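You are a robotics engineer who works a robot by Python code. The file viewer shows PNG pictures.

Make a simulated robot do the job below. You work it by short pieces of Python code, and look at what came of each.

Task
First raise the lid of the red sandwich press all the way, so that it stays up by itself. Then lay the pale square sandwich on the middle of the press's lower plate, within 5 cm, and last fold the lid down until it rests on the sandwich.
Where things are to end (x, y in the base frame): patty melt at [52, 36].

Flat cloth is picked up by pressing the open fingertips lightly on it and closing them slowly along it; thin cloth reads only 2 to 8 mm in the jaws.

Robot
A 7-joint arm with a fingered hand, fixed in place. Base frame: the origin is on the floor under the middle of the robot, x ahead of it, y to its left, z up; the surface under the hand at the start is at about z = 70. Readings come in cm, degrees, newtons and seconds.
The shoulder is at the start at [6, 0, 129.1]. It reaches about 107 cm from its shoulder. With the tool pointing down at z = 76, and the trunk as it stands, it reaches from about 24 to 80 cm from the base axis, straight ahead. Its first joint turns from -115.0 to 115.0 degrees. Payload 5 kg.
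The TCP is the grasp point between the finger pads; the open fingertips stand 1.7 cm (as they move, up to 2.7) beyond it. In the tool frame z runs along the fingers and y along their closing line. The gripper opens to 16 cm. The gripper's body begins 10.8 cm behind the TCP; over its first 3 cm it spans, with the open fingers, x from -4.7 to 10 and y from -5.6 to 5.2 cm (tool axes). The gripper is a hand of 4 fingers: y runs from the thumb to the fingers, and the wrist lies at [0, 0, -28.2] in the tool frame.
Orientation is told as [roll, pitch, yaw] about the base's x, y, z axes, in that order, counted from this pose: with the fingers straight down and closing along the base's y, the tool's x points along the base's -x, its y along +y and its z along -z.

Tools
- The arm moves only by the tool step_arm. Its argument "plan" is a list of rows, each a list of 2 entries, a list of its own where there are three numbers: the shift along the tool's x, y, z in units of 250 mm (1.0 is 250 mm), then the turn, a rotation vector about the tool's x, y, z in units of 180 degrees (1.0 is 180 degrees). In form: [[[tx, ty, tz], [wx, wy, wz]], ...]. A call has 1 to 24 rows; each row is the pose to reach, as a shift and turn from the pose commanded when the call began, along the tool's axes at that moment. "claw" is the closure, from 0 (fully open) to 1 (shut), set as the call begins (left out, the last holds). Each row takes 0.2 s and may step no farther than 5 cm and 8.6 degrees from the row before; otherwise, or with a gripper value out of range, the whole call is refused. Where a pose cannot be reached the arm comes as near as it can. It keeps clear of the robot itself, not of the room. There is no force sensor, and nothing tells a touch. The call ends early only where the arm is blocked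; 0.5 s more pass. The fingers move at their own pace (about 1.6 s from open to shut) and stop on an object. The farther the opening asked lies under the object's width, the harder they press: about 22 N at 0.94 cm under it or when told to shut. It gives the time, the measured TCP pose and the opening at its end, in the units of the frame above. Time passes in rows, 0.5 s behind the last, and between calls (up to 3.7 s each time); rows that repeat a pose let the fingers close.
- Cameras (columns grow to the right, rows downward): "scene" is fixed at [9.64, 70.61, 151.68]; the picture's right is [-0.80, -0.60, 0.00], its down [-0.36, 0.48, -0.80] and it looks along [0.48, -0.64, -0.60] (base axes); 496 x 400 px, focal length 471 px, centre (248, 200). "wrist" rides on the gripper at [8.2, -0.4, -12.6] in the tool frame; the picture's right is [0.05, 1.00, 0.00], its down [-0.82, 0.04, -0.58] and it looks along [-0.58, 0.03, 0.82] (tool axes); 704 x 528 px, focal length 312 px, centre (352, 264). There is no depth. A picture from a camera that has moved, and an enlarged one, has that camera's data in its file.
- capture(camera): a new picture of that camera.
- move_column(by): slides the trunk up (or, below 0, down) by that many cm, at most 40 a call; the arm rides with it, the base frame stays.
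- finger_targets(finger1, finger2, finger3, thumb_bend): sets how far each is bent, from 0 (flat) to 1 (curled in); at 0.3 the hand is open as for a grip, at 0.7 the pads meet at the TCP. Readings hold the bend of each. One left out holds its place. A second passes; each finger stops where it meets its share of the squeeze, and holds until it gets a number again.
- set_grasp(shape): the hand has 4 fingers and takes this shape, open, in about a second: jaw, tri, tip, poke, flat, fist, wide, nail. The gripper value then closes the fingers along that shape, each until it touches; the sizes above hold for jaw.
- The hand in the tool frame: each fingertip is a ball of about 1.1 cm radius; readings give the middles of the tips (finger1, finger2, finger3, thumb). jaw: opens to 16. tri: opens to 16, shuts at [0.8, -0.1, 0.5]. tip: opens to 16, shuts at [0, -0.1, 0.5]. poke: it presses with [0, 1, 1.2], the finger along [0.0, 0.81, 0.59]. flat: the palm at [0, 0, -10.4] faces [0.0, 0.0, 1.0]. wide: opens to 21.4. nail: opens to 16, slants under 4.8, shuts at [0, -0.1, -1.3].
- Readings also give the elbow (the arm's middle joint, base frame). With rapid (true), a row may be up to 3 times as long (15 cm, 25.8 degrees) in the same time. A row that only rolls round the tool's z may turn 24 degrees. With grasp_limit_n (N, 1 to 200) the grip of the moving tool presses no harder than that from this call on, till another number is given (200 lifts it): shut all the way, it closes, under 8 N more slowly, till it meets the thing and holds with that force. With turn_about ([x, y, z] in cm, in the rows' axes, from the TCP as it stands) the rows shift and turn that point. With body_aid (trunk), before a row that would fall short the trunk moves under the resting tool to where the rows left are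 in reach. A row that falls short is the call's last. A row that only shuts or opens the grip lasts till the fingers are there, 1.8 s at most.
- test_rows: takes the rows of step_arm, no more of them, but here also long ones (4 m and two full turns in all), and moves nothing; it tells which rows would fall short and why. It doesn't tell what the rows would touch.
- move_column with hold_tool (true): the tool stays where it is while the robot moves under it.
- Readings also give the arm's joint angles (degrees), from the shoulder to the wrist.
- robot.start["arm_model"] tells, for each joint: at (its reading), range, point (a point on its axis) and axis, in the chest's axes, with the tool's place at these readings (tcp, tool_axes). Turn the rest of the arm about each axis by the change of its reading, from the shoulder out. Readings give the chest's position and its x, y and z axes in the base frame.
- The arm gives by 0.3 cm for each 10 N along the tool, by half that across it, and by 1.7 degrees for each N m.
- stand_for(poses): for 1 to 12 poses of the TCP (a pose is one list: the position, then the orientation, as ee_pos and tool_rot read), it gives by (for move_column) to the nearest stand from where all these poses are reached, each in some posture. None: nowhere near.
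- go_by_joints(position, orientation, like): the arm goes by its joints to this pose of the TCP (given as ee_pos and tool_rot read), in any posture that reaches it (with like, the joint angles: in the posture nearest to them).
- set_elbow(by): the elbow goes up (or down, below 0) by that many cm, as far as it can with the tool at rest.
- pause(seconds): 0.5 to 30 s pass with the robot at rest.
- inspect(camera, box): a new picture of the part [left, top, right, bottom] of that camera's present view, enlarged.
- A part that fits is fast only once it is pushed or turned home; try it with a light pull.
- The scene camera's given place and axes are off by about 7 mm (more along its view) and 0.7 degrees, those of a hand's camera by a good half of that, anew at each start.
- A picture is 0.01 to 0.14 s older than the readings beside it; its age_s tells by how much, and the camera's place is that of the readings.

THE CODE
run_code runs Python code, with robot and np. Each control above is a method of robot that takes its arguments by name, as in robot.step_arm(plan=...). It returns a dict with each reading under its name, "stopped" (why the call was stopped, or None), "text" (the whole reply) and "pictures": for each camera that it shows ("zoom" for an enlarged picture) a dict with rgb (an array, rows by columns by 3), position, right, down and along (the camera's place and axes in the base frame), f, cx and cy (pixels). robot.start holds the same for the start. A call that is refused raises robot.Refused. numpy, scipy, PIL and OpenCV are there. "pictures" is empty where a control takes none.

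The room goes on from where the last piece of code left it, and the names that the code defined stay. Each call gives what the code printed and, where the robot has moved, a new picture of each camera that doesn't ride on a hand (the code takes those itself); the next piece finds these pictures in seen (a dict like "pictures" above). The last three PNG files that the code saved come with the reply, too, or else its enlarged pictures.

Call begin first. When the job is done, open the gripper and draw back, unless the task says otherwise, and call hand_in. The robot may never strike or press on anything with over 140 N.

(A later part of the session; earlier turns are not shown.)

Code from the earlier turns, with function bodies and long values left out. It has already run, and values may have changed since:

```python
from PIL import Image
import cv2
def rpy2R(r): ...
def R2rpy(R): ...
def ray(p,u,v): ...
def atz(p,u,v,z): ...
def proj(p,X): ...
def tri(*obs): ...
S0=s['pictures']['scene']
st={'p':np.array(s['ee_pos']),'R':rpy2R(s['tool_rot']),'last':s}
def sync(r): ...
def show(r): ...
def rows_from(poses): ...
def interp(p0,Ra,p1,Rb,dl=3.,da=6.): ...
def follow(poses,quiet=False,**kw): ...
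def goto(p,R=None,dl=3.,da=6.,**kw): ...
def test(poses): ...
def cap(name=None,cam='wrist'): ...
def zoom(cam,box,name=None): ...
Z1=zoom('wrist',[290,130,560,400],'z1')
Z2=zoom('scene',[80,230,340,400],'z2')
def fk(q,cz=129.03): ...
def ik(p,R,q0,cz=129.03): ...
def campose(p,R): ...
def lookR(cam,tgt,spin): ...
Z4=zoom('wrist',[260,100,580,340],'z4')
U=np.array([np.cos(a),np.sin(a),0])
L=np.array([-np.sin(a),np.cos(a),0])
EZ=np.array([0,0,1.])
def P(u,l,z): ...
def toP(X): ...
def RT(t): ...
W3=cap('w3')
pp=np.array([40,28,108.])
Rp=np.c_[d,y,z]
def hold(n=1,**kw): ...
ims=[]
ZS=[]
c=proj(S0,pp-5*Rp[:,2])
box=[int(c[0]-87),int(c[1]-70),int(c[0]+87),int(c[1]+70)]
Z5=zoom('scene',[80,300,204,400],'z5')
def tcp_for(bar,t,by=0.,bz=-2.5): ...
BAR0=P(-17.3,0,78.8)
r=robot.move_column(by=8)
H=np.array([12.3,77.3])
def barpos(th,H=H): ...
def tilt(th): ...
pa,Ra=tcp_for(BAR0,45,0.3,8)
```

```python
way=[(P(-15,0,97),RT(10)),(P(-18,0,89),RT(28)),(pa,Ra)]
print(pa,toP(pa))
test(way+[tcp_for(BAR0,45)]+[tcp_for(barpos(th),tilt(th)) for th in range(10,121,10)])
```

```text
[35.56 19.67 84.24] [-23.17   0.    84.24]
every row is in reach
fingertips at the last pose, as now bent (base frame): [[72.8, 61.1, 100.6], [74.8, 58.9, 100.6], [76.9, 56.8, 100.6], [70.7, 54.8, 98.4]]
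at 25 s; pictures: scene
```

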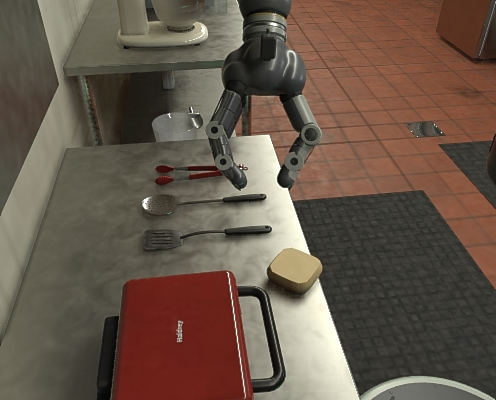

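```python
for w_ in way: r=goto(*w_,dl=2.5,da=5)
W4=cap('w4')
```

```text
{'t': 26.9, 'ee_pos': [41.44, 25.52, 97.11], 'tool_rot': [10.1, -0.1, -45.1], 'width': 4.0, 'bend': [0.6, 0.6, 0.6, 0.6], 'joint angles': [-32.1, 42.1, 2.6, 129.3, -3.1, -1.7, -7.0], 'elbow': [30.17, 15.44, 162.98], 'stopped': None} chest z 137.0
err [0.08 0.09 0.11] [-0.   -0.14  0.1 ]
{'t': 28.1, 'ee_pos': [39.18, 23.36, 89.06], 'tool_rot': [28.2, -0.3, -45.0], 'width': 4.01, 'bend': [0.6, 0.6, 0.6, 0.6], 'joint angles': [-26.1, 60.6, 3.7, 137.1, 6.9, -52.3, 1.9], 'elbow': [37.91, 15.9, 152.43], 'stopped': None} chest z 137.0
err [-0.05  0.04  0.06] [-0.07 -0.35  0.2 ]
{'t': 29.9, 'ee_pos': [35.6, 19.63, 84.36], 'tool_rot': [44.8, 0.1, -45.1], 'width': 4.01, 'bend': [0.6, 0.6, 0.6, 0.6], 'joint angles': [-12.7, 84.5, 3.4, 136.0, 9.5, -96.3, 6.5], 'elbow': [43.76, 8.47, 136.69], 'stopped': None} chest z 137.0
err [ 0.04 -0.04  0.12] [-0.07  0.21  0.1 ]
at 30 s; pictures: scene, w4.png
```

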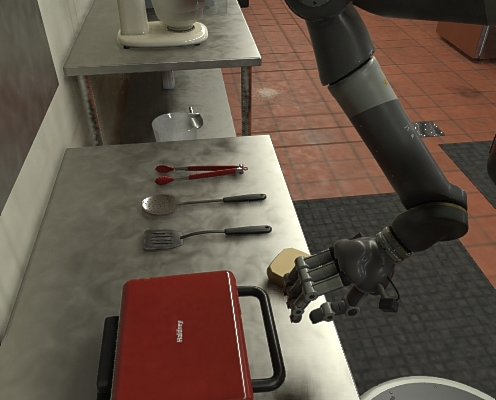

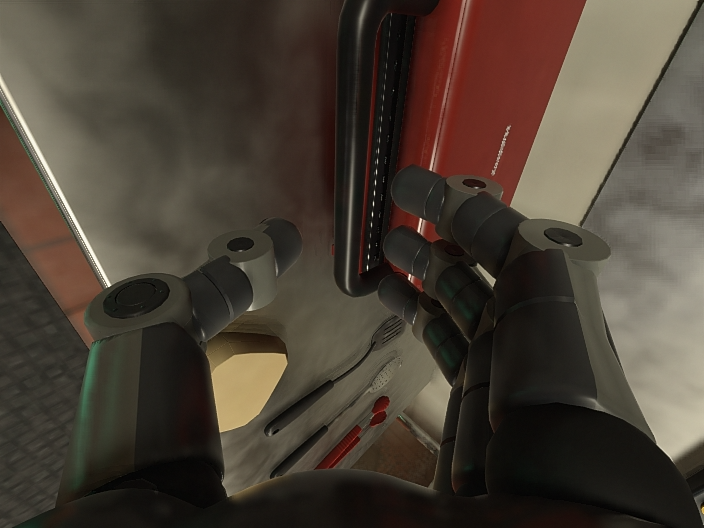

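```python
def plane_uz(p,u,v):
    o,d=ray(p,u,v);o=toP(o);d=np.array([d@U,d@L,d[2]]);return o[[0,2]],d[[0,2]]/np.linalg.norm(d[[0,2]])
def tri2(*obs):
    A=np.zeros((2,2));b=np.zeros(2);rs=[]
    for p,u,v in obs:
        o,d=plane_uz(p,u,v);M=np.eye(2)-np.outer(d,d);A+=M;b+=M@o;rs.append((M,o))
    X=np.linalg.solve(A,b);return X,[round(float(np.linalg.norm(M@(X-o))),2) for M,o in rs]
print(tri2((W4,352,130),(W3,281,110),(Z1,222,146)))
print(tri2((W4,352,130),(W3,281,110)))
im=W4['rgb'].copy()
for l in range(-9,10,1):
    for uu,zz,c in[(-17.3,78.8,(0,255,0)),(-12.3,81.6,(255,255,0)),(-12.3,77.5,(0,255,255))]:
        u,v=proj(W4,P(uu,l,zz));cv2.circle(im,(int(u),int(v)),1,c,-1)
Image.fromarray(im[0:330,230:560]).resize((990,990),Image.LANCZOS).save('o.png')
```

```text
(array([-17.57,  78.37]), [0.03, 0.18, 0.16])
(array([-17.34,  78.1 ]), [0.0, 0.0])
at 30 s; pictures: o.png
```

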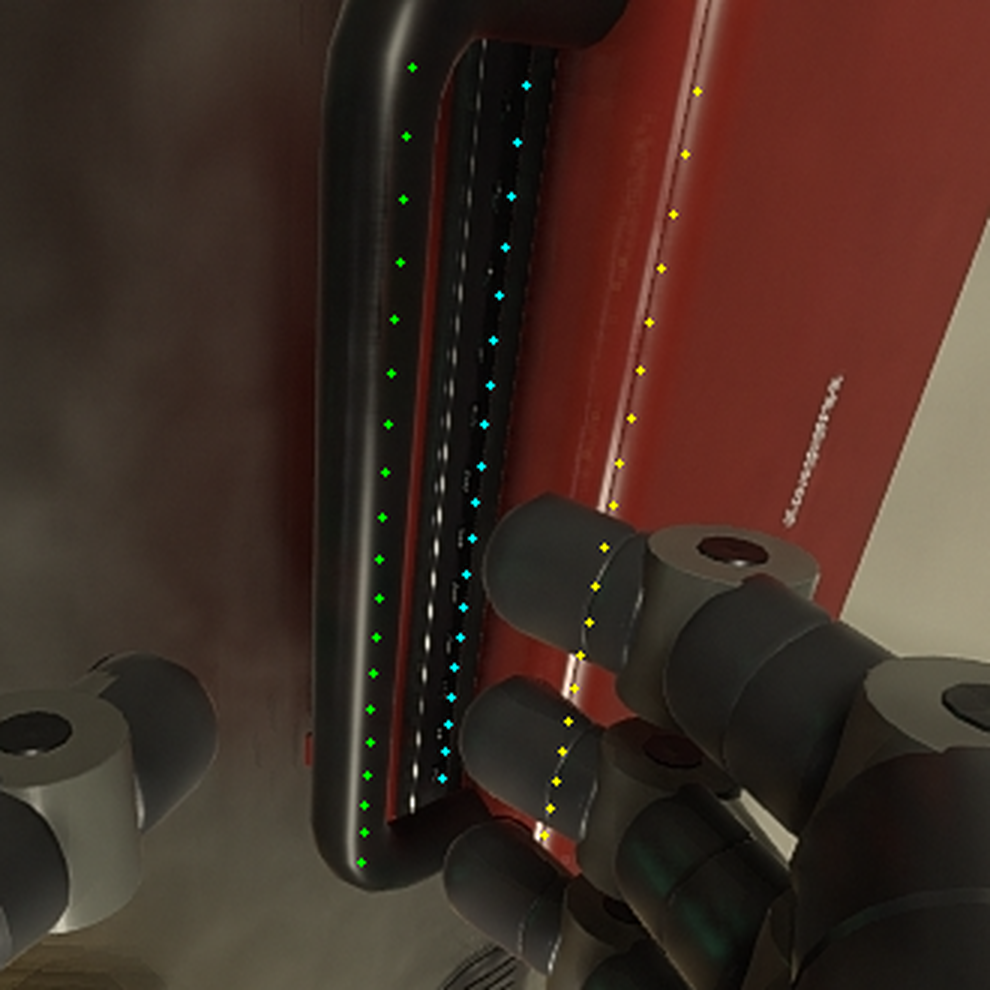

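```python
B0=np.array([-17.45,78.45]);BAR0=P(B0[0],0,B0[1])
r=goto(*tcp_for(BAR0,45,0.4,0.3),dl=1.2)
W5=cap('w5')
Z=zoom('scene',[200,260,374,400],'z')
```

```text
{'t': 31.7, 'ee_pos': [39.26, 23.41, 78.45], 'tool_rot': [44.9, 0.1, -45.1], 'width': 4.01, 'bend': [0.6, 0.6, 0.6, 0.6], 'joint angles': [-17.2, 87.6, 4.7, 124.8, 9.3, -87.3, 6.8], 'elbow': [43.03, 12.13, 133.65], 'stopped': None} chest z 136.02
err [-0.01  0.05  0.07] [0.   0.14 0.1 ]
at 32 s; pictures: scene, w5.png, z.png
```

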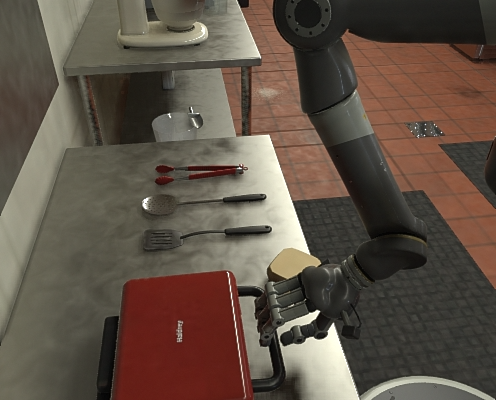

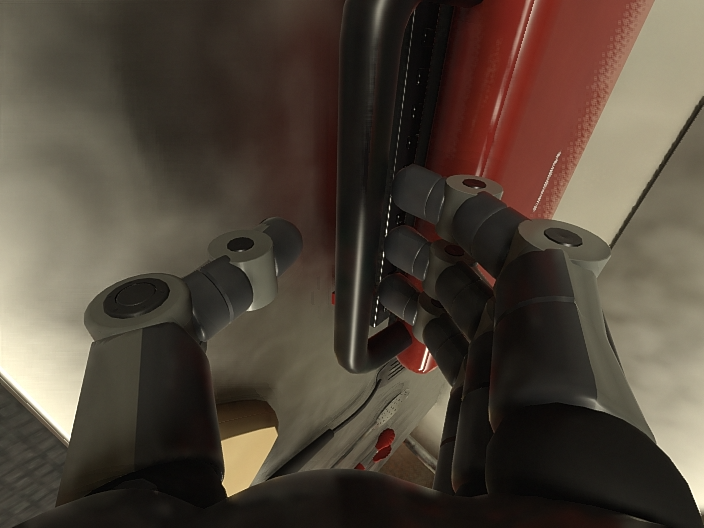

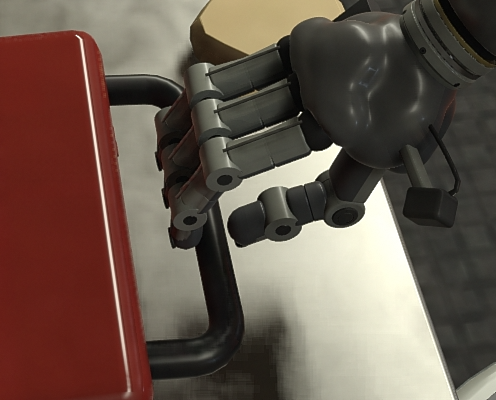

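```python
r=goto(*tcp_for(BAR0,45,0.9,-2.2),dl=0.6)
r=goto(*tcp_for(BAR0,45,0.5,-2.5),dl=0.15,claw=0.88,grasp_limit_n=15)
print(r['fingertips'])
W6=cap('w6')
Z=zoom('scene',[200,260,374,400],'z')
```

```text
{'t': 33.0, 'ee_pos': [40.38, 24.34, 76.3], 'tool_rot': [44.9, 0.1, -45.0], 'width': 4.01, 'bend': [0.6, 0.6, 0.6, 0.6], 'joint angles': [-18.3, 89.7, 4.9, 120.3, 8.8, -84.6, 6.7], 'elbow': [42.67, 12.35, 132.35], 'stopped': None} chest z 136.02
err [ 0.11 -0.01  0.04] [0.   0.14 0.2 ]
{'t': 34.3, 'ee_pos': [40.72, 24.64, 76.44], 'tool_rot': [44.9, 0.1, -45.0], 'width': 2.17, 'bend': [0.65, 0.65, 0.65, 0.65], 'joint angles': [-18.6, 89.3, 5.0, 120.0, 8.8, -83.8, 6.7], 'elbow': [42.51, 12.58, 132.51], 'stopped': None} chest z 136.02
err [ 0.1  -0.06  0.11] [0.   0.14 0.2 ]
[[2.99, 2.13, 0.54], [-0.07, 2.1, 0.62], [-3.0, 2.06, 0.69], [-0.07, -2.14, 0.29]]
at 34 s; pictures: scene, w6.png, z.png
```

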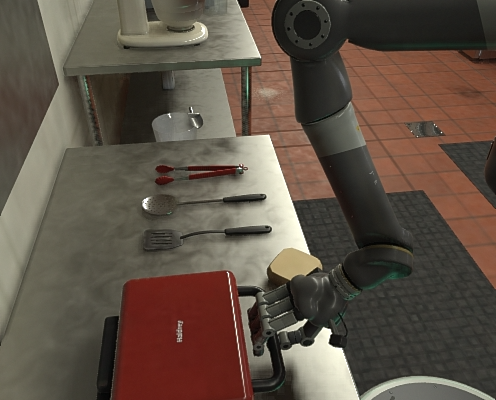

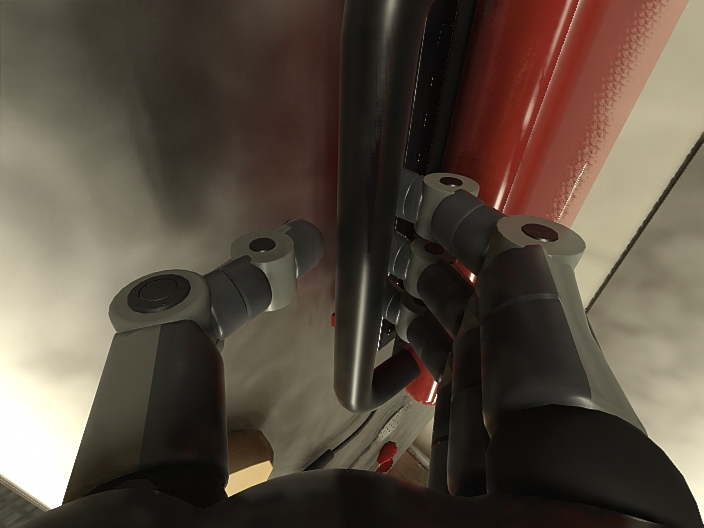

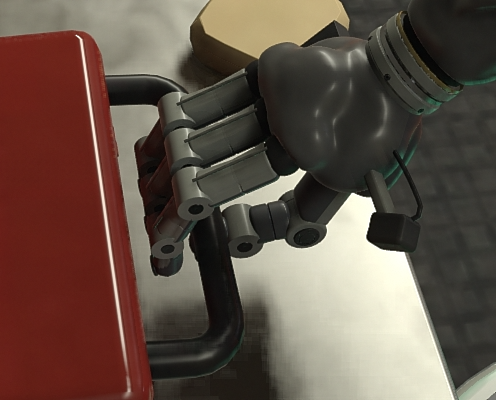

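```python
def barpos(th):
    d=B0-H;t=np.radians(th)
    return P(H[0]+d[0]*np.cos(t)+d[1]*np.sin(t),0,H[1]-d[0]*np.sin(t)+d[1]*np.cos(t))
r=goto(*tcp_for(BAR0,45,0.25,-2.7),dl=0.1,claw=1.0,grasp_limit_n=22)
r=hold(2)
W7=cap('w7')
r=follow([tcp_for(barpos(th),tilt(th),0.25,-2.7) for th in np.arange(1,12.1,1)])
print(r['fingertips'])
W8=cap('w8')
S8=zoom('scene',[80,200,328,400],'z')
```

```text
{'t': 36.3, 'ee_pos': [41.02, 25.05, 76.5], 'tool_rot': [44.9, 0.1, -45.0], 'width': 0.02, 'bend': [0.74, 0.69, 0.73, 0.72], 'joint angles': [-18.8, 88.9, 5.1, 119.7, 8.7, -83.1, 6.7], 'elbow': [42.77, 12.86, 133.06], 'stopped': None} chest z 136.02
err [0.17 0.13 0.14] [0.   0.14 0.2 ]
width 0.02 bend [0.74, 0.69, 0.73, 0.72] tips [[3.0, 0.0, 0.28], [-0.01, 1.19, 0.58], [-2.97, 0.23, 0.3], [0.03, -0.47, 0.16]] pos [41.02, 25.05, 76.51] None
{'t': 39.7, 'ee_pos': [41.69, 25.57, 82.54], 'tool_rot': [42.6, 0.0, -45.2], 'width': 0.02, 'bend': [0.74, 0.69, 0.74, 0.72], 'joint angles': [-20.6, 78.4, 5.3, 127.7, 9.4, -78.0, 6.3], 'elbow': [42.16, 14.08, 140.02], 'stopped': None} chest z 136.21
err [0.27 0.08 0.08] [-0.08  0.08  0.  ]
[[2.94, -0.1, 0.4], [-0.01, 1.19, 0.58], [-3.02, 0.08, 0.29], [0.03, -0.47, 0.16]]
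at 40 s; pictures: scene, w7.png, w8.png, z.png
```

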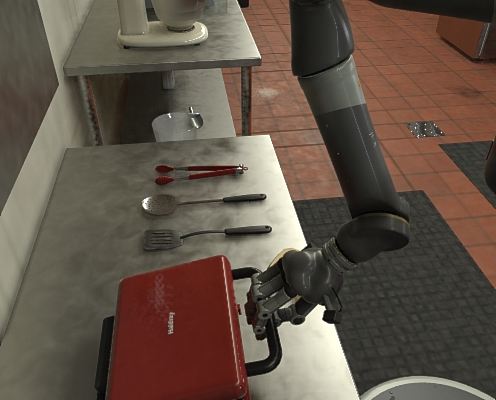

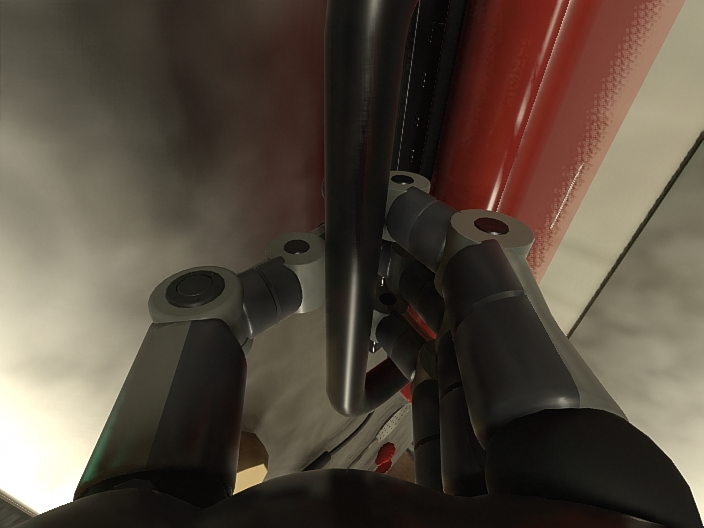

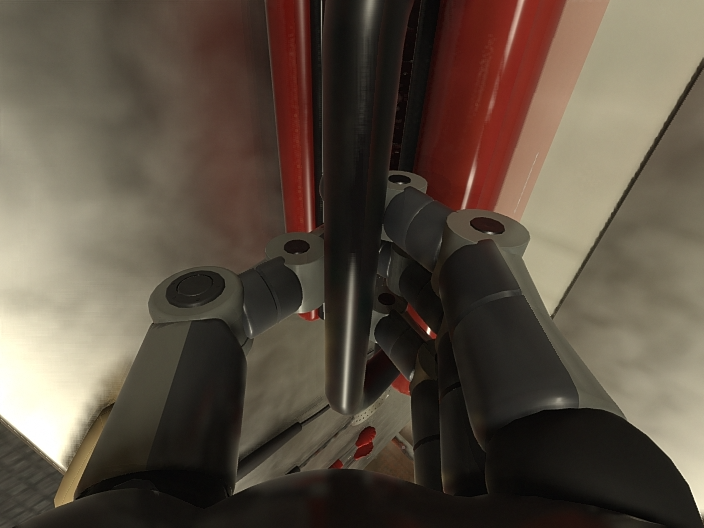

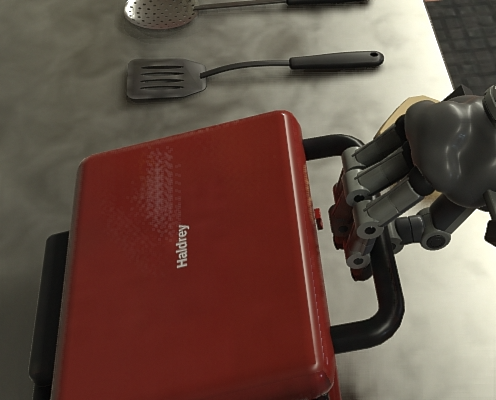

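```python
r=follow([tcp_for(barpos(th),tilt(th),0.25,-2.7) for th in np.arange(13.5,30.1,1.5)])
print(r['fingertips'])
W9=cap('w9')
S9=zoom('scene',[80,200,328,400],'z')
Z6=zoom('scene',[80,300,204,400])
Image.fromarray(np.hstack([Z5['rgb'],Z6['rgb']])).save('cmp.png')
```

```text
{'t': 42.5, 'ee_pos': [44.14, 28.08, 90.91], 'tool_rot': [39.3, -0.1, -45.1], 'width': 0.02, 'bend': [0.74, 0.69, 0.74, 0.72], 'joint angles': [-23.9, 60.7, 6.3, 133.9, 7.8, -61.2, 4.4], 'elbow': [38.55, 14.59, 151.78], 'stopped': None} chest z 136.19
err [ 0.21  0.09 -0.01] [-0.06 -0.08  0.1 ]
[[2.94, -0.1, 0.4], [-0.01, 1.19, 0.58], [-3.02, 0.08, 0.29], [0.03, -0.47, 0.16]]
at 42 s; pictures: scene, w9.png, z.png, cmp.png
```

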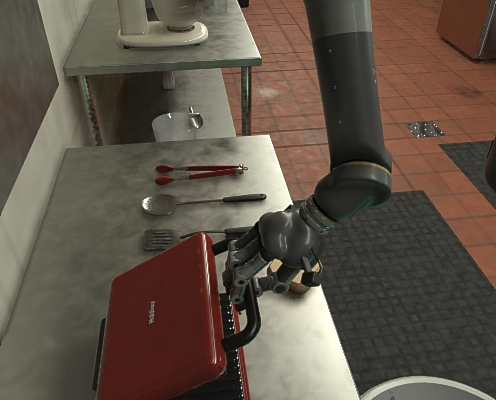

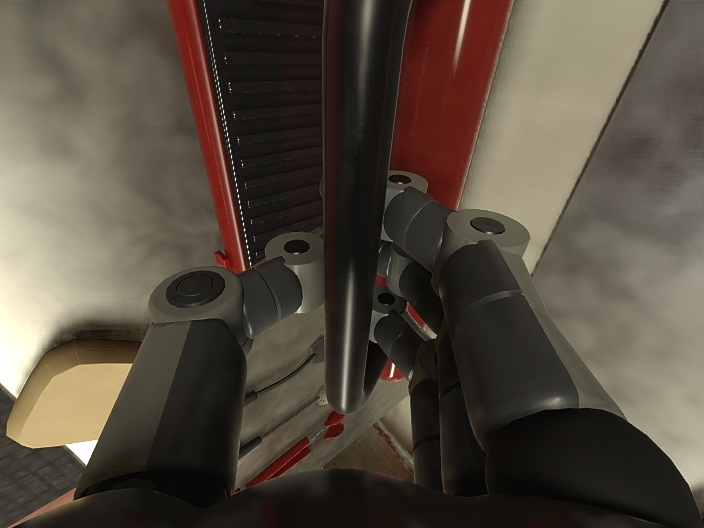

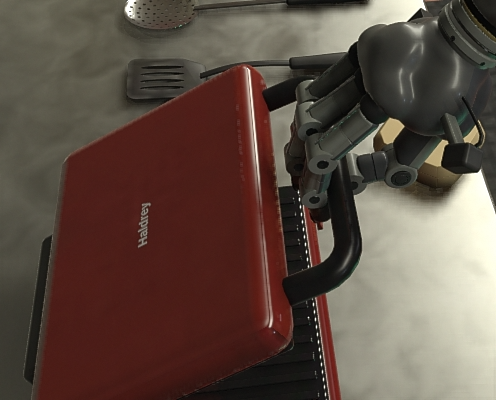

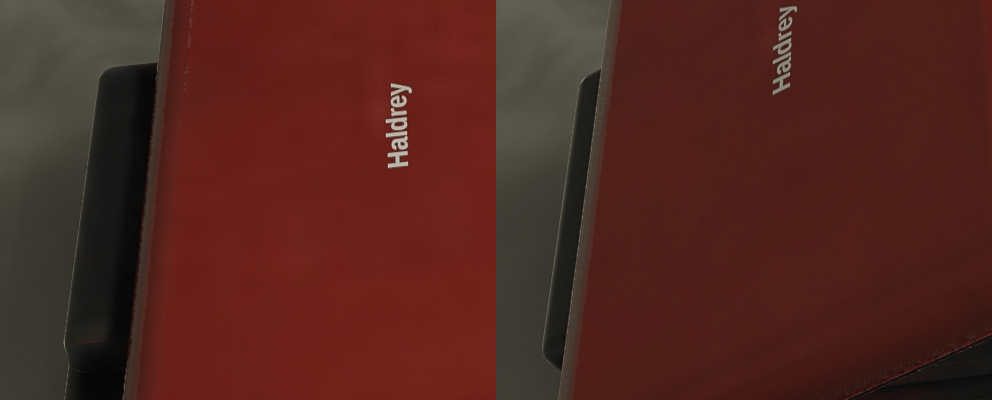

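```python
def atl(p,u,v,l):
    o,d=ray(p,u,v);o=toP(o);d=np.array([d@U,d@L,d[2]]);return o+d*(l-o[1])/d[1]
X,e=tri((W3,320,214),(Z4,367,66));print('switch before',toP(X),e)
sw=X
for n,p_ in[('W4',W4),('W5',W5),('W6',W6),('W9',W9),('S8',S8),('S9',S9)]:print(n,proj(p_,sw))
print('logo',atl(Z2,190,269,0.13),atl(S8,183,246,0.13),atl(S9,144,224,0.13))
print('rootL',atl(Z2,330,372,10.5),atl(S8,333,339,10.5),atl(S9,287,291,10.5))
def crop(p,c,w=40,k=6):
    c=np.round(c).astype(int);im=Image.fromarray(p['rgb']).crop((c[0]-w,c[1]-w,c[0]+w,c[1]+w)).resize((2*w*k,2*w*k),Image.LANCZOS)
    im=np.array(im);cv2.drawMarker(im,(w*k,w*k),(0,255,0),cv2.MARKER_CROSS,14,1);return im
Image.fromarray(np.vstack([np.hstack([crop(p_,proj(p_,sw),30) for p_ in row]) for row in[(W3,W5,W6),(W9,S8,S9)]])).save('cmp.png')
```

```text
switch before [-12.05 -10.83  71.92] [0.22, 0.22]
W4 [339.94 250.53]
W5 [340.1  297.92]
W6 [341.14 320.67]
W9 [223.85 260.78]
S8 [314.45 226.15]
S9 [314.45 226.15]
logo [-0.54  0.13 81.99] [ 0.66  0.13 84.52] [ 3.62  0.13 87.95]
rootL [-12.37  10.5   78.99] [-11.28  10.5   83.79] [-7.76 10.5  90.8 ]
at 42 s; pictures: cmp.png
```

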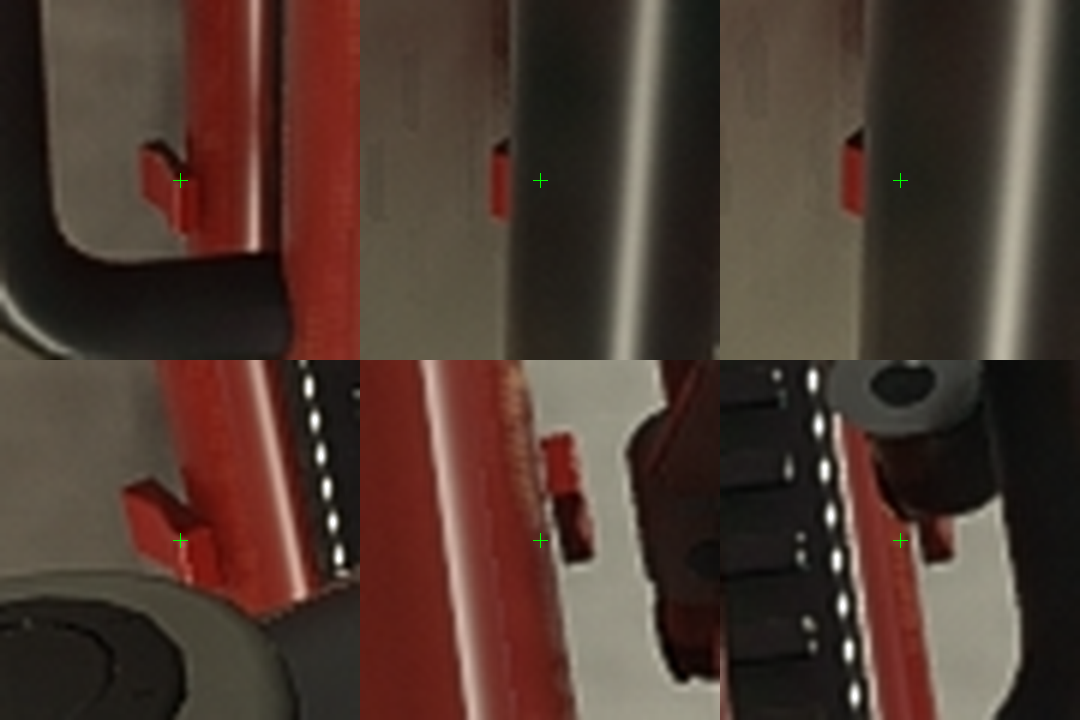

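```python
def strain(th):
    r=st['last'];e=np.array(r['ee_pos'])-st['p'];t=np.radians(th)
    rad=-U*np.cos(t)+EZ*np.sin(t);tan=U*np.sin(t)+EZ*np.cos(t)
    print('th',th,'radial %.2f tang %.2f lat %.2f'%(e@rad,e@tan,e@L),'tips',r['fingertips'])
def arc(t0,t1,step=1.5,by=0.25,bz=-2.7,**kw):
    n=max(1,int(np.ceil(abs(t1-t0)/step)))
    r=follow([tcp_for(barpos(th),tilt(th),by,bz) for th in np.linspace(t0,t1,n+1)[1:]],**kw);strain(t1);return r
strain(30)
r=arc(30,45);Wa=cap('wa')
r=arc(45,57);Wb=cap('wb')
Sb=zoom('scene',[20,160,318,400],'z')
```

```text
th 30 radial -0.19 tang 0.10 lat -0.08 tips [[2.94, -0.1, 0.4], [-0.01, 1.19, 0.58], [-3.02, 0.08, 0.29], [0.03, -0.47, 0.16]]
{'t': 44.9, 'ee_pos': [47.41, 31.36, 96.9], 'tool_rot': [36.6, -0.2, -45.2], 'width': 0.02, 'bend': [0.74, 0.69, 0.73, 0.71], 'joint angles': [-26.6, 48.7, 6.9, 131.9, 4.4, -42.0, 2.0], 'elbow': [34.29, 14.31, 158.89], 'stopped': None} chest z 136.19
err [ 0.04 -0.05  0.07] [-0.02 -0.26  0.  ]
th 45 radial 0.05 tang 0.05 lat -0.06 tips [[3.06, 0.03, 0.43], [0.02, 1.21, 0.74], [-3.03, 0.03, 0.47], [0.03, -0.47, 0.16]]
{'t': 46.9, 'ee_pos': [50.85, 34.94, 100.56], 'tool_rot': [33.9, 0.1, -45.3], 'width': 0.02, 'bend': [0.74, 0.69, 0.74, 0.71], 'joint angles': [-28.4, 43.5, 7.3, 125.1, 1.0, -25.3, -0.5], 'elbow': [31.65, 14.74, 162.0], 'stopped': None} chest z 136.2
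err [0.01 0.09 0.06] [-0.1   0.24 -0.1 ]
th 57 radial 0.01 tang 0.09 lat 0.06 tips [[2.93, -0.12, 0.35], [0.02, 1.21, 0.74], [-3.03, -0.02, 0.37], [0.03, -0.47, 0.16]]
at 47 s; pictures: scene, wa.png, wb.png, z.png
```

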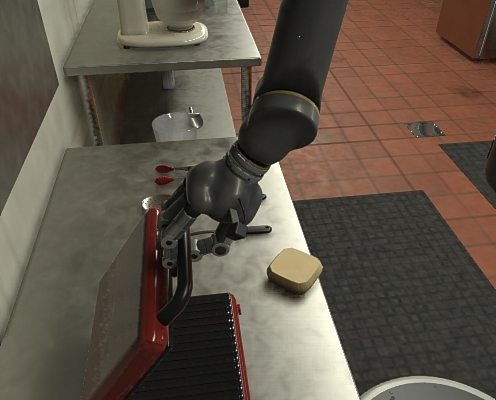

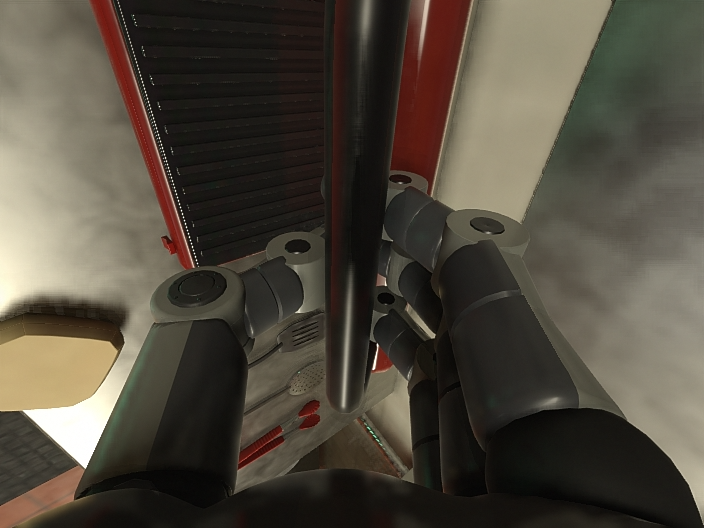

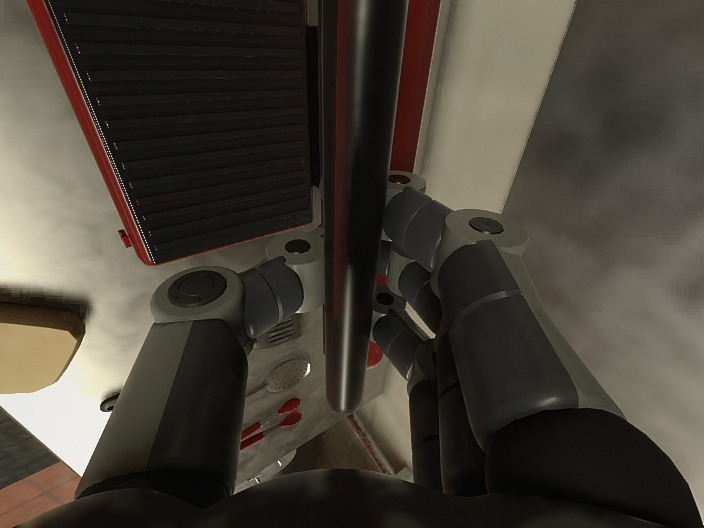

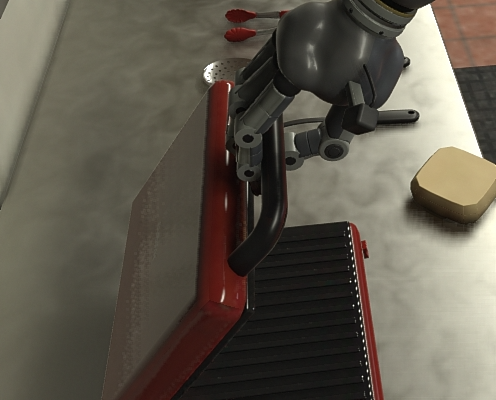

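```python
r=arc(57,73);r=arc(73,88);Wc=cap('wc')
Sc=zoom('scene',[0,160,298,400],'z')
```

```text
{'t': 49.7, 'ee_pos': [56.22, 40.21, 103.79], 'tool_rot': [31.0, -0.1, -45.1], 'width': 0.02, 'bend': [0.74, 0.69, 0.74, 0.7], 'joint angles': [-31.2, 43.3, 6.9, 111.3, -2.9, -5.9, -4.1], 'elbow': [30.86, 15.66, 161.78], 'stopped': None} chest z 136.19
err [0.05 0.07 0.14] [-0.14 -0.    0.1 ]
th 73 radial 0.12 tang 0.12 lat 0.01 tips [[2.93, -0.12, 0.35], [0.02, 1.21, 0.74], [-3.03, -0.02, 0.23], [0.03, -0.47, 0.16]]
{'t': 52.1, 'ee_pos': [61.43, 45.49, 104.76], 'tool_rot': [28.3, -0.2, -44.9], 'width': 0.02, 'bend': [0.74, 0.69, 0.74, 0.7], 'joint angles': [-33.8, 48.9, 5.9, 94.4, -6.4, 10.2, -7.3], 'elbow': [32.25, 18.38, 158.55], 'stopped': None} chest z 136.19
err [-0.13 -0.    0.18] [-0.1  -0.19  0.3 ]
th 88 radial 0.19 tang -0.08 lat 0.09 tips [[2.93, -0.12, 0.35], [0.02, 1.21, 0.74], [-3.03, -0.02, 0.23], [0.03, -0.47, 0.16]]
at 52 s; pictures: scene, wc.png, z.png
```

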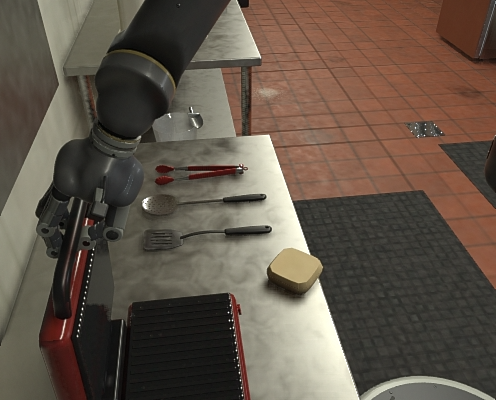

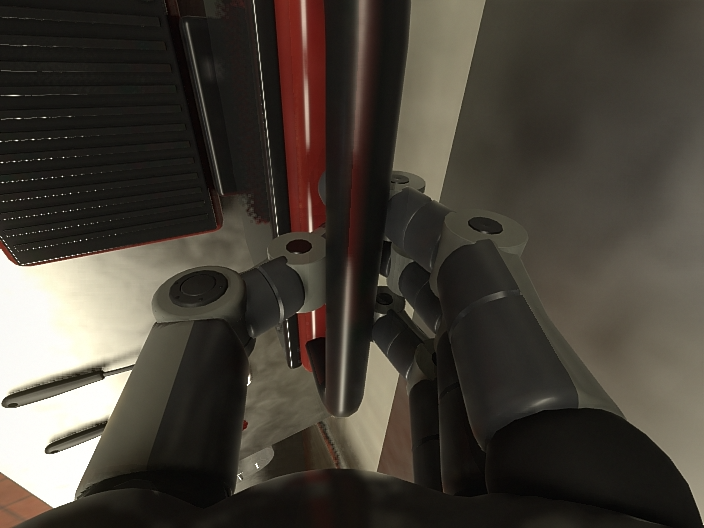

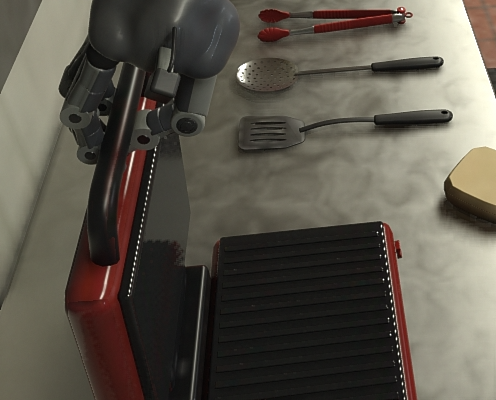

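```python
BOX=[190,275,270,339]
def gray(p): return cv2.cvtColor(p['rgb'],cv2.COLOR_RGB2GRAY).astype(np.float32)
ref=zoom('scene',BOX,'ref');Tm=gray(ref)[80:300,170:360]
def baseshift():
    z=zoom('scene',BOX);m=cv2.matchTemplate(gray(z),Tm,cv2.TM_CCOEFF_NORMED);_,sc,_,loc=cv2.minMaxLoc(m)
    return np.array(loc)-[170,80],round(sc,3)
th=88
while th<112:
    r=follow([tcp_for(barpos(t_),tilt(t_),0.25,-2.7) for t_ in(th+.5,th+1,th+1.5)],quiet=True);th+=1.5
    strain(th);sh,sc=baseshift();print('   base',sh,sc,r['tool_rot'],r['stopped'])
    e=np.array(r['ee_pos'])-st['p'];t=np.radians(th)
    if np.abs(sh).max()>=2 or e@(U*np.sin(t)+EZ*np.cos(t))<-0.3 or r['stopped'] or abs(r['fingertips'][3][1]+0.47)>0.3:break
Wd=cap('wd')
```

```text
th 89.5 radial 0.18 tang 0.02 lat 0.08 tips [[3.0, -0.24, 0.45], [0.02, 1.21, 0.74], [-3.03, -0.02, 0.23], [0.01, -0.43, 0.22]]
   base [0 0] 1.0 [28.3, -0.2, -44.9] None
th 91.0 radial 0.15 tang 0.07 lat -0.02 tips [[3.01, -0.15, 0.34], [0.02, 1.21, 0.74], [-3.03, -0.02, 0.23], [0.01, -0.43, 0.22]]
   base [0 0] 1.0 [27.7, -0.2, -45.1] None
th 92.5 radial 0.25 tang 0.04 lat 0.06 tips [[3.0, -0.14, 0.37], [0.02, 1.21, 0.74], [-3.03, -0.02, 0.23], [0.01, -0.43, 0.22]]
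   base [0 0] 1.0 [27.9, -0.2, -45.1] None
th 94.0 radial 0.31 tang -0.16 lat 0.13 tips [[3.0, -0.14, 0.37], [0.02, 1.21, 0.74], [-3.03, -0.02, 0.23], [0.01, -0.43, 0.22]]
   base [0 0] 1.0 [27.2, -0.1, -45.4] None
th 95.5 radial 0.11 tang -0.04 lat 0.10 tips [[3.0, -0.14, 0.37], [0.02, 1.21, 0.74], [-3.03, -0.1, 0.23], [0.01, -0.43, 0.22]]
   base [0 0] 1.0 [26.6, -0.1, -44.9] None
th 97.0 radial 0.24 tang -0.11 lat 0.04 tips [[3.0, -0.14, 0.37], [0.02, 1.21, 0.74], [-2.97, -0.24, 0.33], [0.01, -0.43, 0.22]]
   base [0 0] 1.0 [26.6, -0.1, -44.9] None
th 98.5 radial 0.28 tang -0.12 lat 0.11 tips [[2.99, -0.29, 0.33], [0.01, 1.32, 0.65], [-2.97, -0.24, 0.33], [0.01, -0.43, 0.22]]
   base [0 0] 1.0 [26.1, -0.1, -45.0] None
th 100.0 radial 0.17 tang -0.08 lat 0.11 tips [[3.05, -0.23, 0.3], [0.01, 1.32, 0.65], [-2.95, -0.23, 0.13], [0.01, -0.43, 0.22]]
   base [0 0] 1.0 [26.1, -0.1, -45.0] None
th 101.5 radial 0.07 tang -0.00 lat 0.01 tips [[3.05, -0.23, 0.3], [0.01, 1.32, 0.65], [-2.97, -0.06, 0.32], [0.01, -0.43, 0.22]]
   base [0 0] 1.0 [25.5, 0.0, -45.0] None
th 103.0 radial 0.08 tang -0.13 lat 0.11 tips [[3.03, -0.44, 0.29], [0.01, 1.32, 0.65], [-2.99, -0.31, 0.2], [0.01, -0.43, 0.22]]
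   base [0 0] 0.995 [25.6, 0.0, -45.0] None
th 104.5 radial 0.00 tang -0.05 lat 0.14 tips [[3.03, -0.44, 0.29], [0.01, 1.32, 0.65], [-2.99, -0.31, 0.2], [0.01, -0.43, 0.22]]
   base [-4 -9] 0.977 [25.3, 0.2, -45.0] None
at 64 s; pictures: scene, ref.png, wd.png
```

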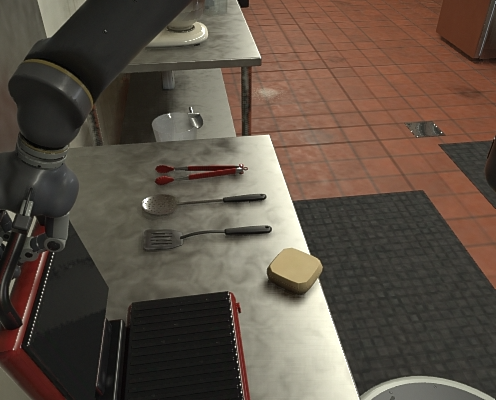

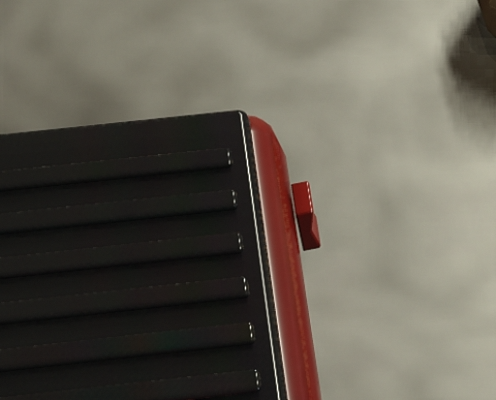

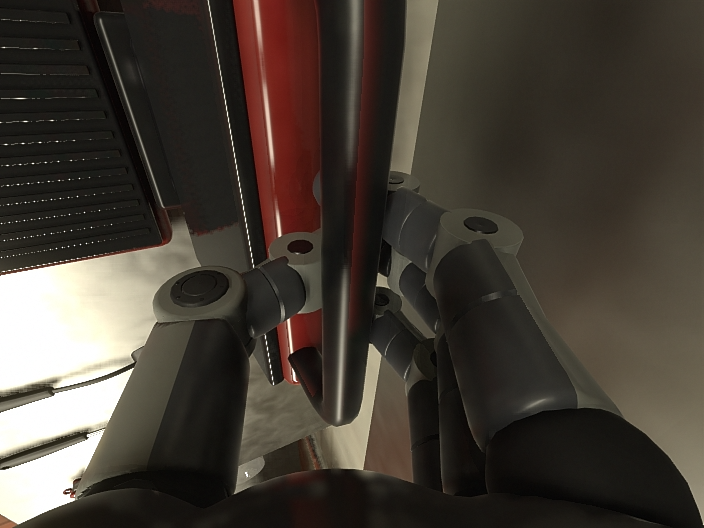

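```python
r=follow([tcp_for(barpos(t_),tilt(t_),0.25,-2.7) for t_ in(104.2,103.9,103.6,103.3,103.0,102.8)]);strain(102.8)
print(baseshift())
We=cap('we')
Se=zoom('scene',[0,180,150,400],'z')
```

```text
{'t': 65.3, 'ee_pos': [66.73, 50.77, 103.7], 'tool_rot': [25.3, 0.2, -45.0], 'width': 0.02, 'bend': [0.75, 0.69, 0.75, 0.7], 'joint angles': [-35.7, 59.4, 5.3, 72.9, -10.0, 26.3, -11.4], 'elbow': [34.36, 20.89, 152.63], 'stopped': None} chest z 136.27
err [-0.13  0.01  0.19] [0.06 0.23 0.2 ]
th 102.8 radial 0.17 tang -0.13 lat 0.10 tips [[2.99, -0.5, 0.21], [0.01, 1.32, 0.65], [-2.99, -0.31, 0.2], [0.01, -0.43, 0.22]]
(array([0, 0]), 0.999)
at 65 s; pictures: scene, we.png, z.png
```

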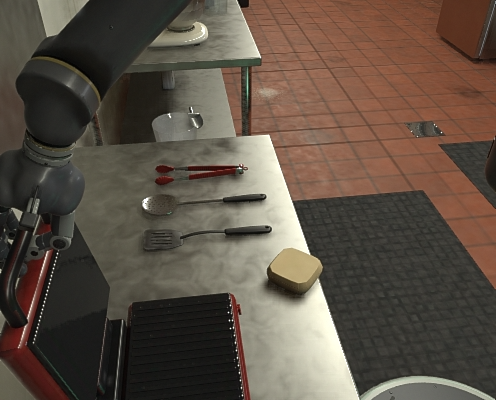

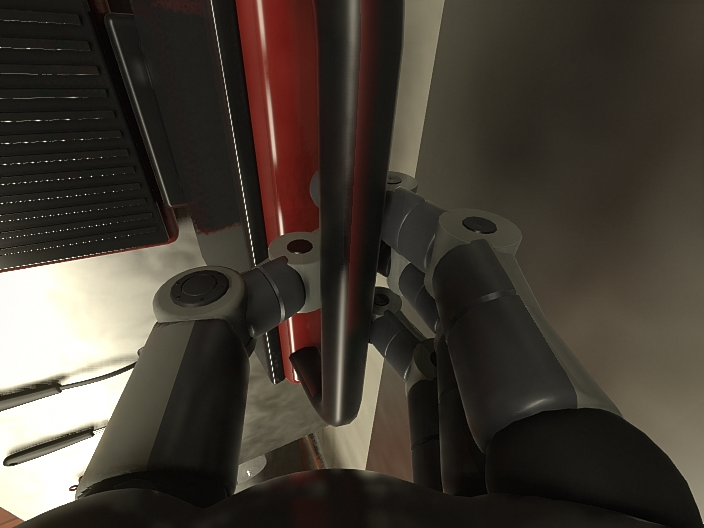

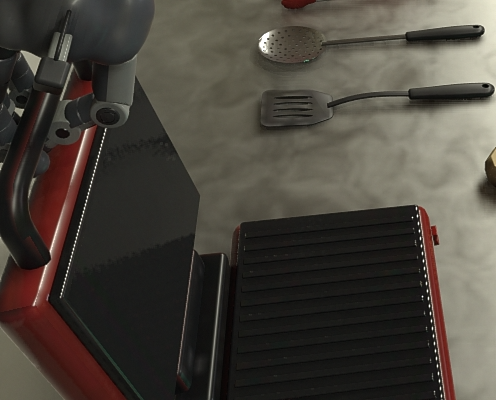

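```python
r=robot.finger_targets(finger1=0.66,finger2=0.66,finger3=0.66,thumb_bend=0.69);print(r['fingertips'],r['ee_pos'],baseshift())
r=robot.finger_targets(finger1=0.58,finger2=0.58,finger3=0.58);print(r['fingertips'],r['ee_pos'],baseshift())
Wf=cap('wf')
Sf=zoom('scene',[0,180,150,400],'z')
```

```text
[[2.91, 1.87, 0.61], [-0.01, 1.85, 0.57], [-3.0, 1.81, 0.63], [0.05, -1.37, 0.38]] [66.72, 50.8, 103.72] (array([0, 0]), 1.0)
[[2.9, 3.64, 0.61], [0.03, 3.59, 0.61], [-2.96, 3.57, 0.56], [0.05, -1.37, 0.38]] [66.72, 50.82, 103.71] (array([0, 0]), 1.0)
at 68 s; pictures: scene, wf.png, z.png
```

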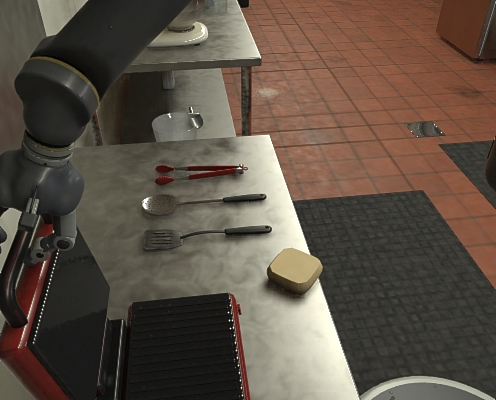

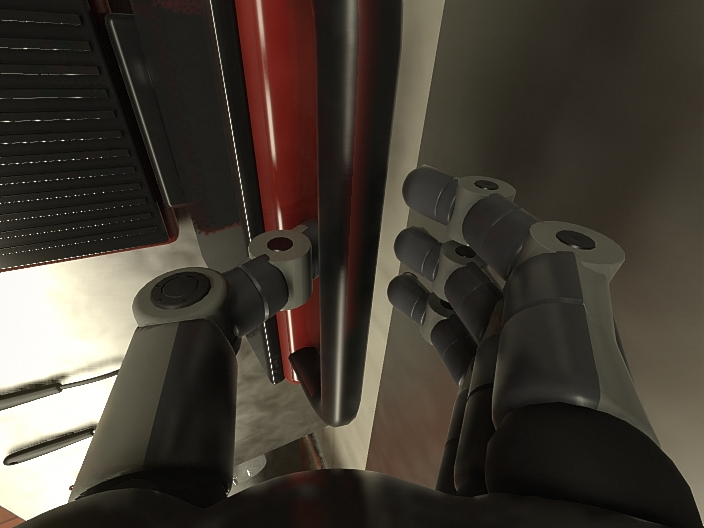

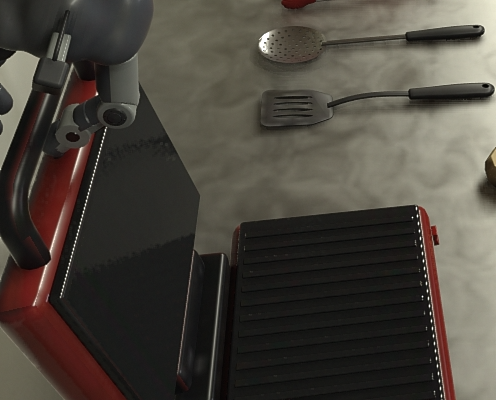

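```python
OPEN_POSE=(st['p'].copy(),st['R'].copy())
r=robot.finger_targets(finger1=0.5,finger2=0.5,finger3=0.5);print(r['fingertips'])
p_,R_=OPEN_POSE
r=goto(p_+R_@[0,-1.7,-2.4],dl=0.6)
r=goto(p_+R_@[0,-2.0,-10],dl=1.5)
print(baseshift())
Wg=cap('wg')
Sg=zoom('scene',[0,180,150,400],'z')
```

```text
[[2.96, 5.07, 0.59], [-0.1, 4.99, 0.58], [-2.97, 5.03, 0.65], [0.05, -1.37, 0.38]]
{'t': 70.2, 'ee_pos': [64.94, 48.97, 105.09], 'tool_rot': [25.2, 0.1, -45.1], 'width': 5.62, 'bend': [0.5, 0.5, 0.5, 0.69], 'joint angles': [-35.1, 54.8, 5.6, 79.9, -9.4, 23.7, -10.7], 'elbow': [33.49, 19.64, 155.29], 'stopped': None} chest z 136.27
err [-0.1   0.02  0.14] [-0.08  0.23  0.1 ]
{'t': 71.9, 'ee_pos': [62.37, 46.4, 111.88], 'tool_rot': [25.4, 0.0, -45.0], 'width': 5.62, 'bend': [0.5, 0.5, 0.5, 0.69], 'joint angles': [-34.0, 44.0, 6.3, 89.4, -9.4, 24.9, -11.2], 'elbow': [30.42, 16.74, 161.32], 'stopped': None} chest z 136.26
err [-0.16 -0.06  0.2 ] [-0.01  0.01  0.2 ]
(array([0, 0]), 0.999)
at 72 s; pictures: scene, wg.png, z.png
```

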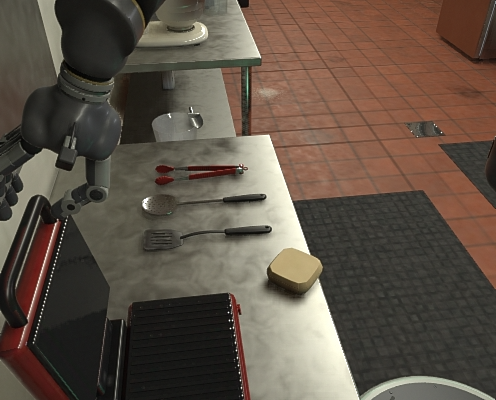

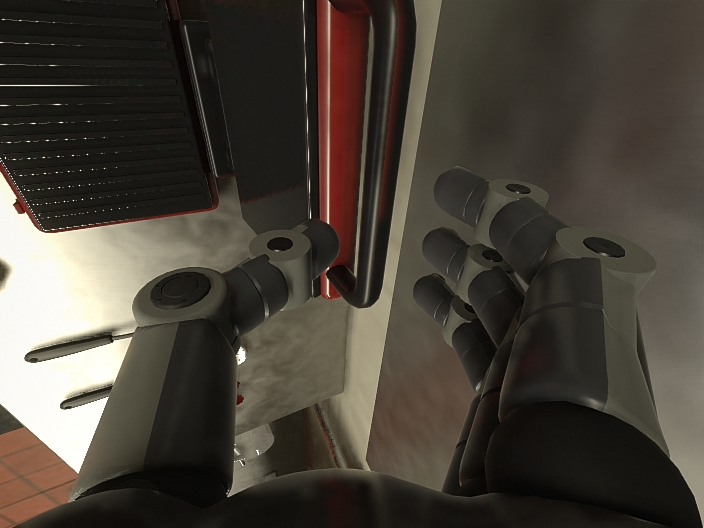

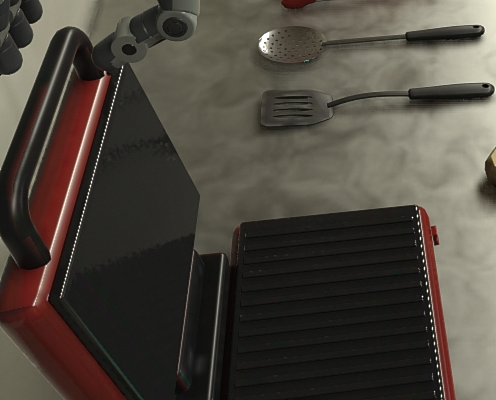

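```python
r=goto([52,34,114],RT(10))
r=robot.set_grasp(shape='jaw');print(r['width'])
r=goto([48,27,102],rpy2R([0,20,0]),claw=0)
Wh=cap('wh')
r=goto([47,3,92],rpy2R([0,15,-2]))
Wi=cap('wi')
```

```text
{'t': 73.7, 'ee_pos': [51.98, 34.23, 114.14], 'tool_rot': [10.1, -0.1, -44.9], 'width': 5.61, 'bend': [0.5, 0.5, 0.5, 0.69], 'joint angles': [-30.7, 29.5, 6.2, 107.5, -12.7, 38.3, -16.8], 'elbow': [24.94, 11.69, 168.11], 'stopped': None} chest z 136.27
err [-0.02  0.23  0.14] [-0.   -0.14  0.3 ]
12.12
{'t': 77.1, 'ee_pos': [47.84, 27.0, 102.31], 'tool_rot': [0.1, 19.9, 0.1], 'width': 15.95, 'bend': [0.3, 0.3, 0.3, 0.29], 'joint angles': [-13.1, 51.4, 19.6, 94.9, -24.3, 62.8, -73.6], 'elbow': [37.25, 8.89, 157.58], 'stopped': None} chest z 136.27
err [-0.16  0.    0.31] [ 0.09 -0.1   0.07]
{'t': 79.4, 'ee_pos': [47.02, 2.84, 92.22], 'tool_rot': [0.0, 15.1, -1.7], 'width': 15.95, 'bend': [0.3, 0.3, 0.3, 0.29], 'joint angles': [7.3, 54.4, 12.1, 110.0, -26.8, 37.8, -81.2], 'elbow': [39.59, -3.7, 155.45], 'stopped': None} chest z 136.27
err [ 0.02 -0.16  0.22] [0.  0.1 0.3]
at 79 s; pictures: scene, wh.png, wi.png
```

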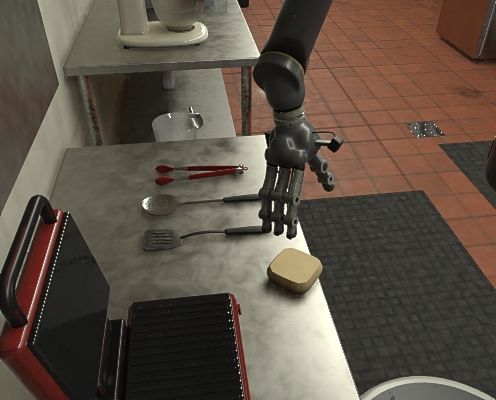

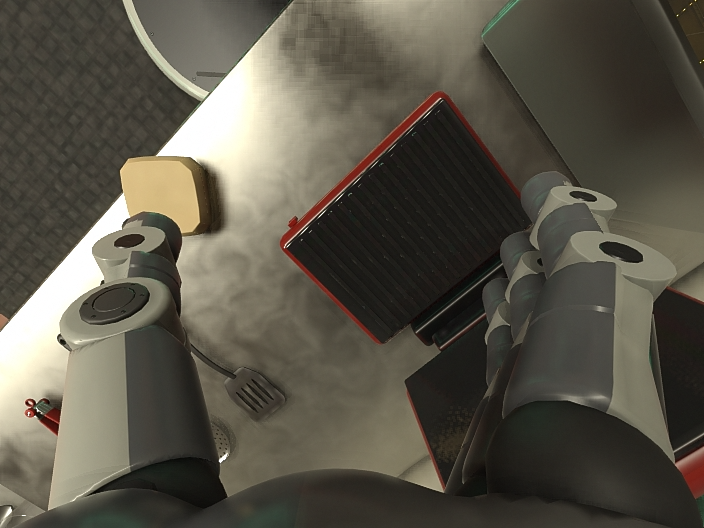

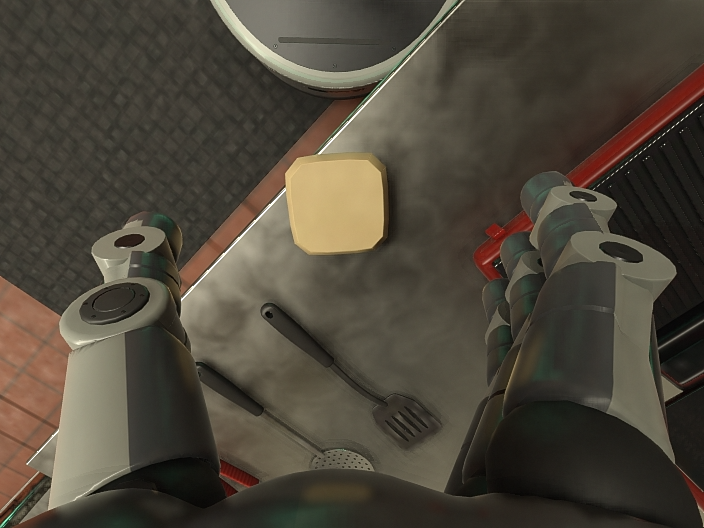

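```python
Zi=zoom('wrist',[250,135,426,267],'zi')
Zs=zoom('scene',[252,235,336,303],'zs')
Image.fromarray(Wh['rgb'][70:370,260:560]).resize((1200,1200),Image.LANCZOS).save('o.png')
```

```text
at 79 s; pictures: zi.png, zs.png, o.png
```

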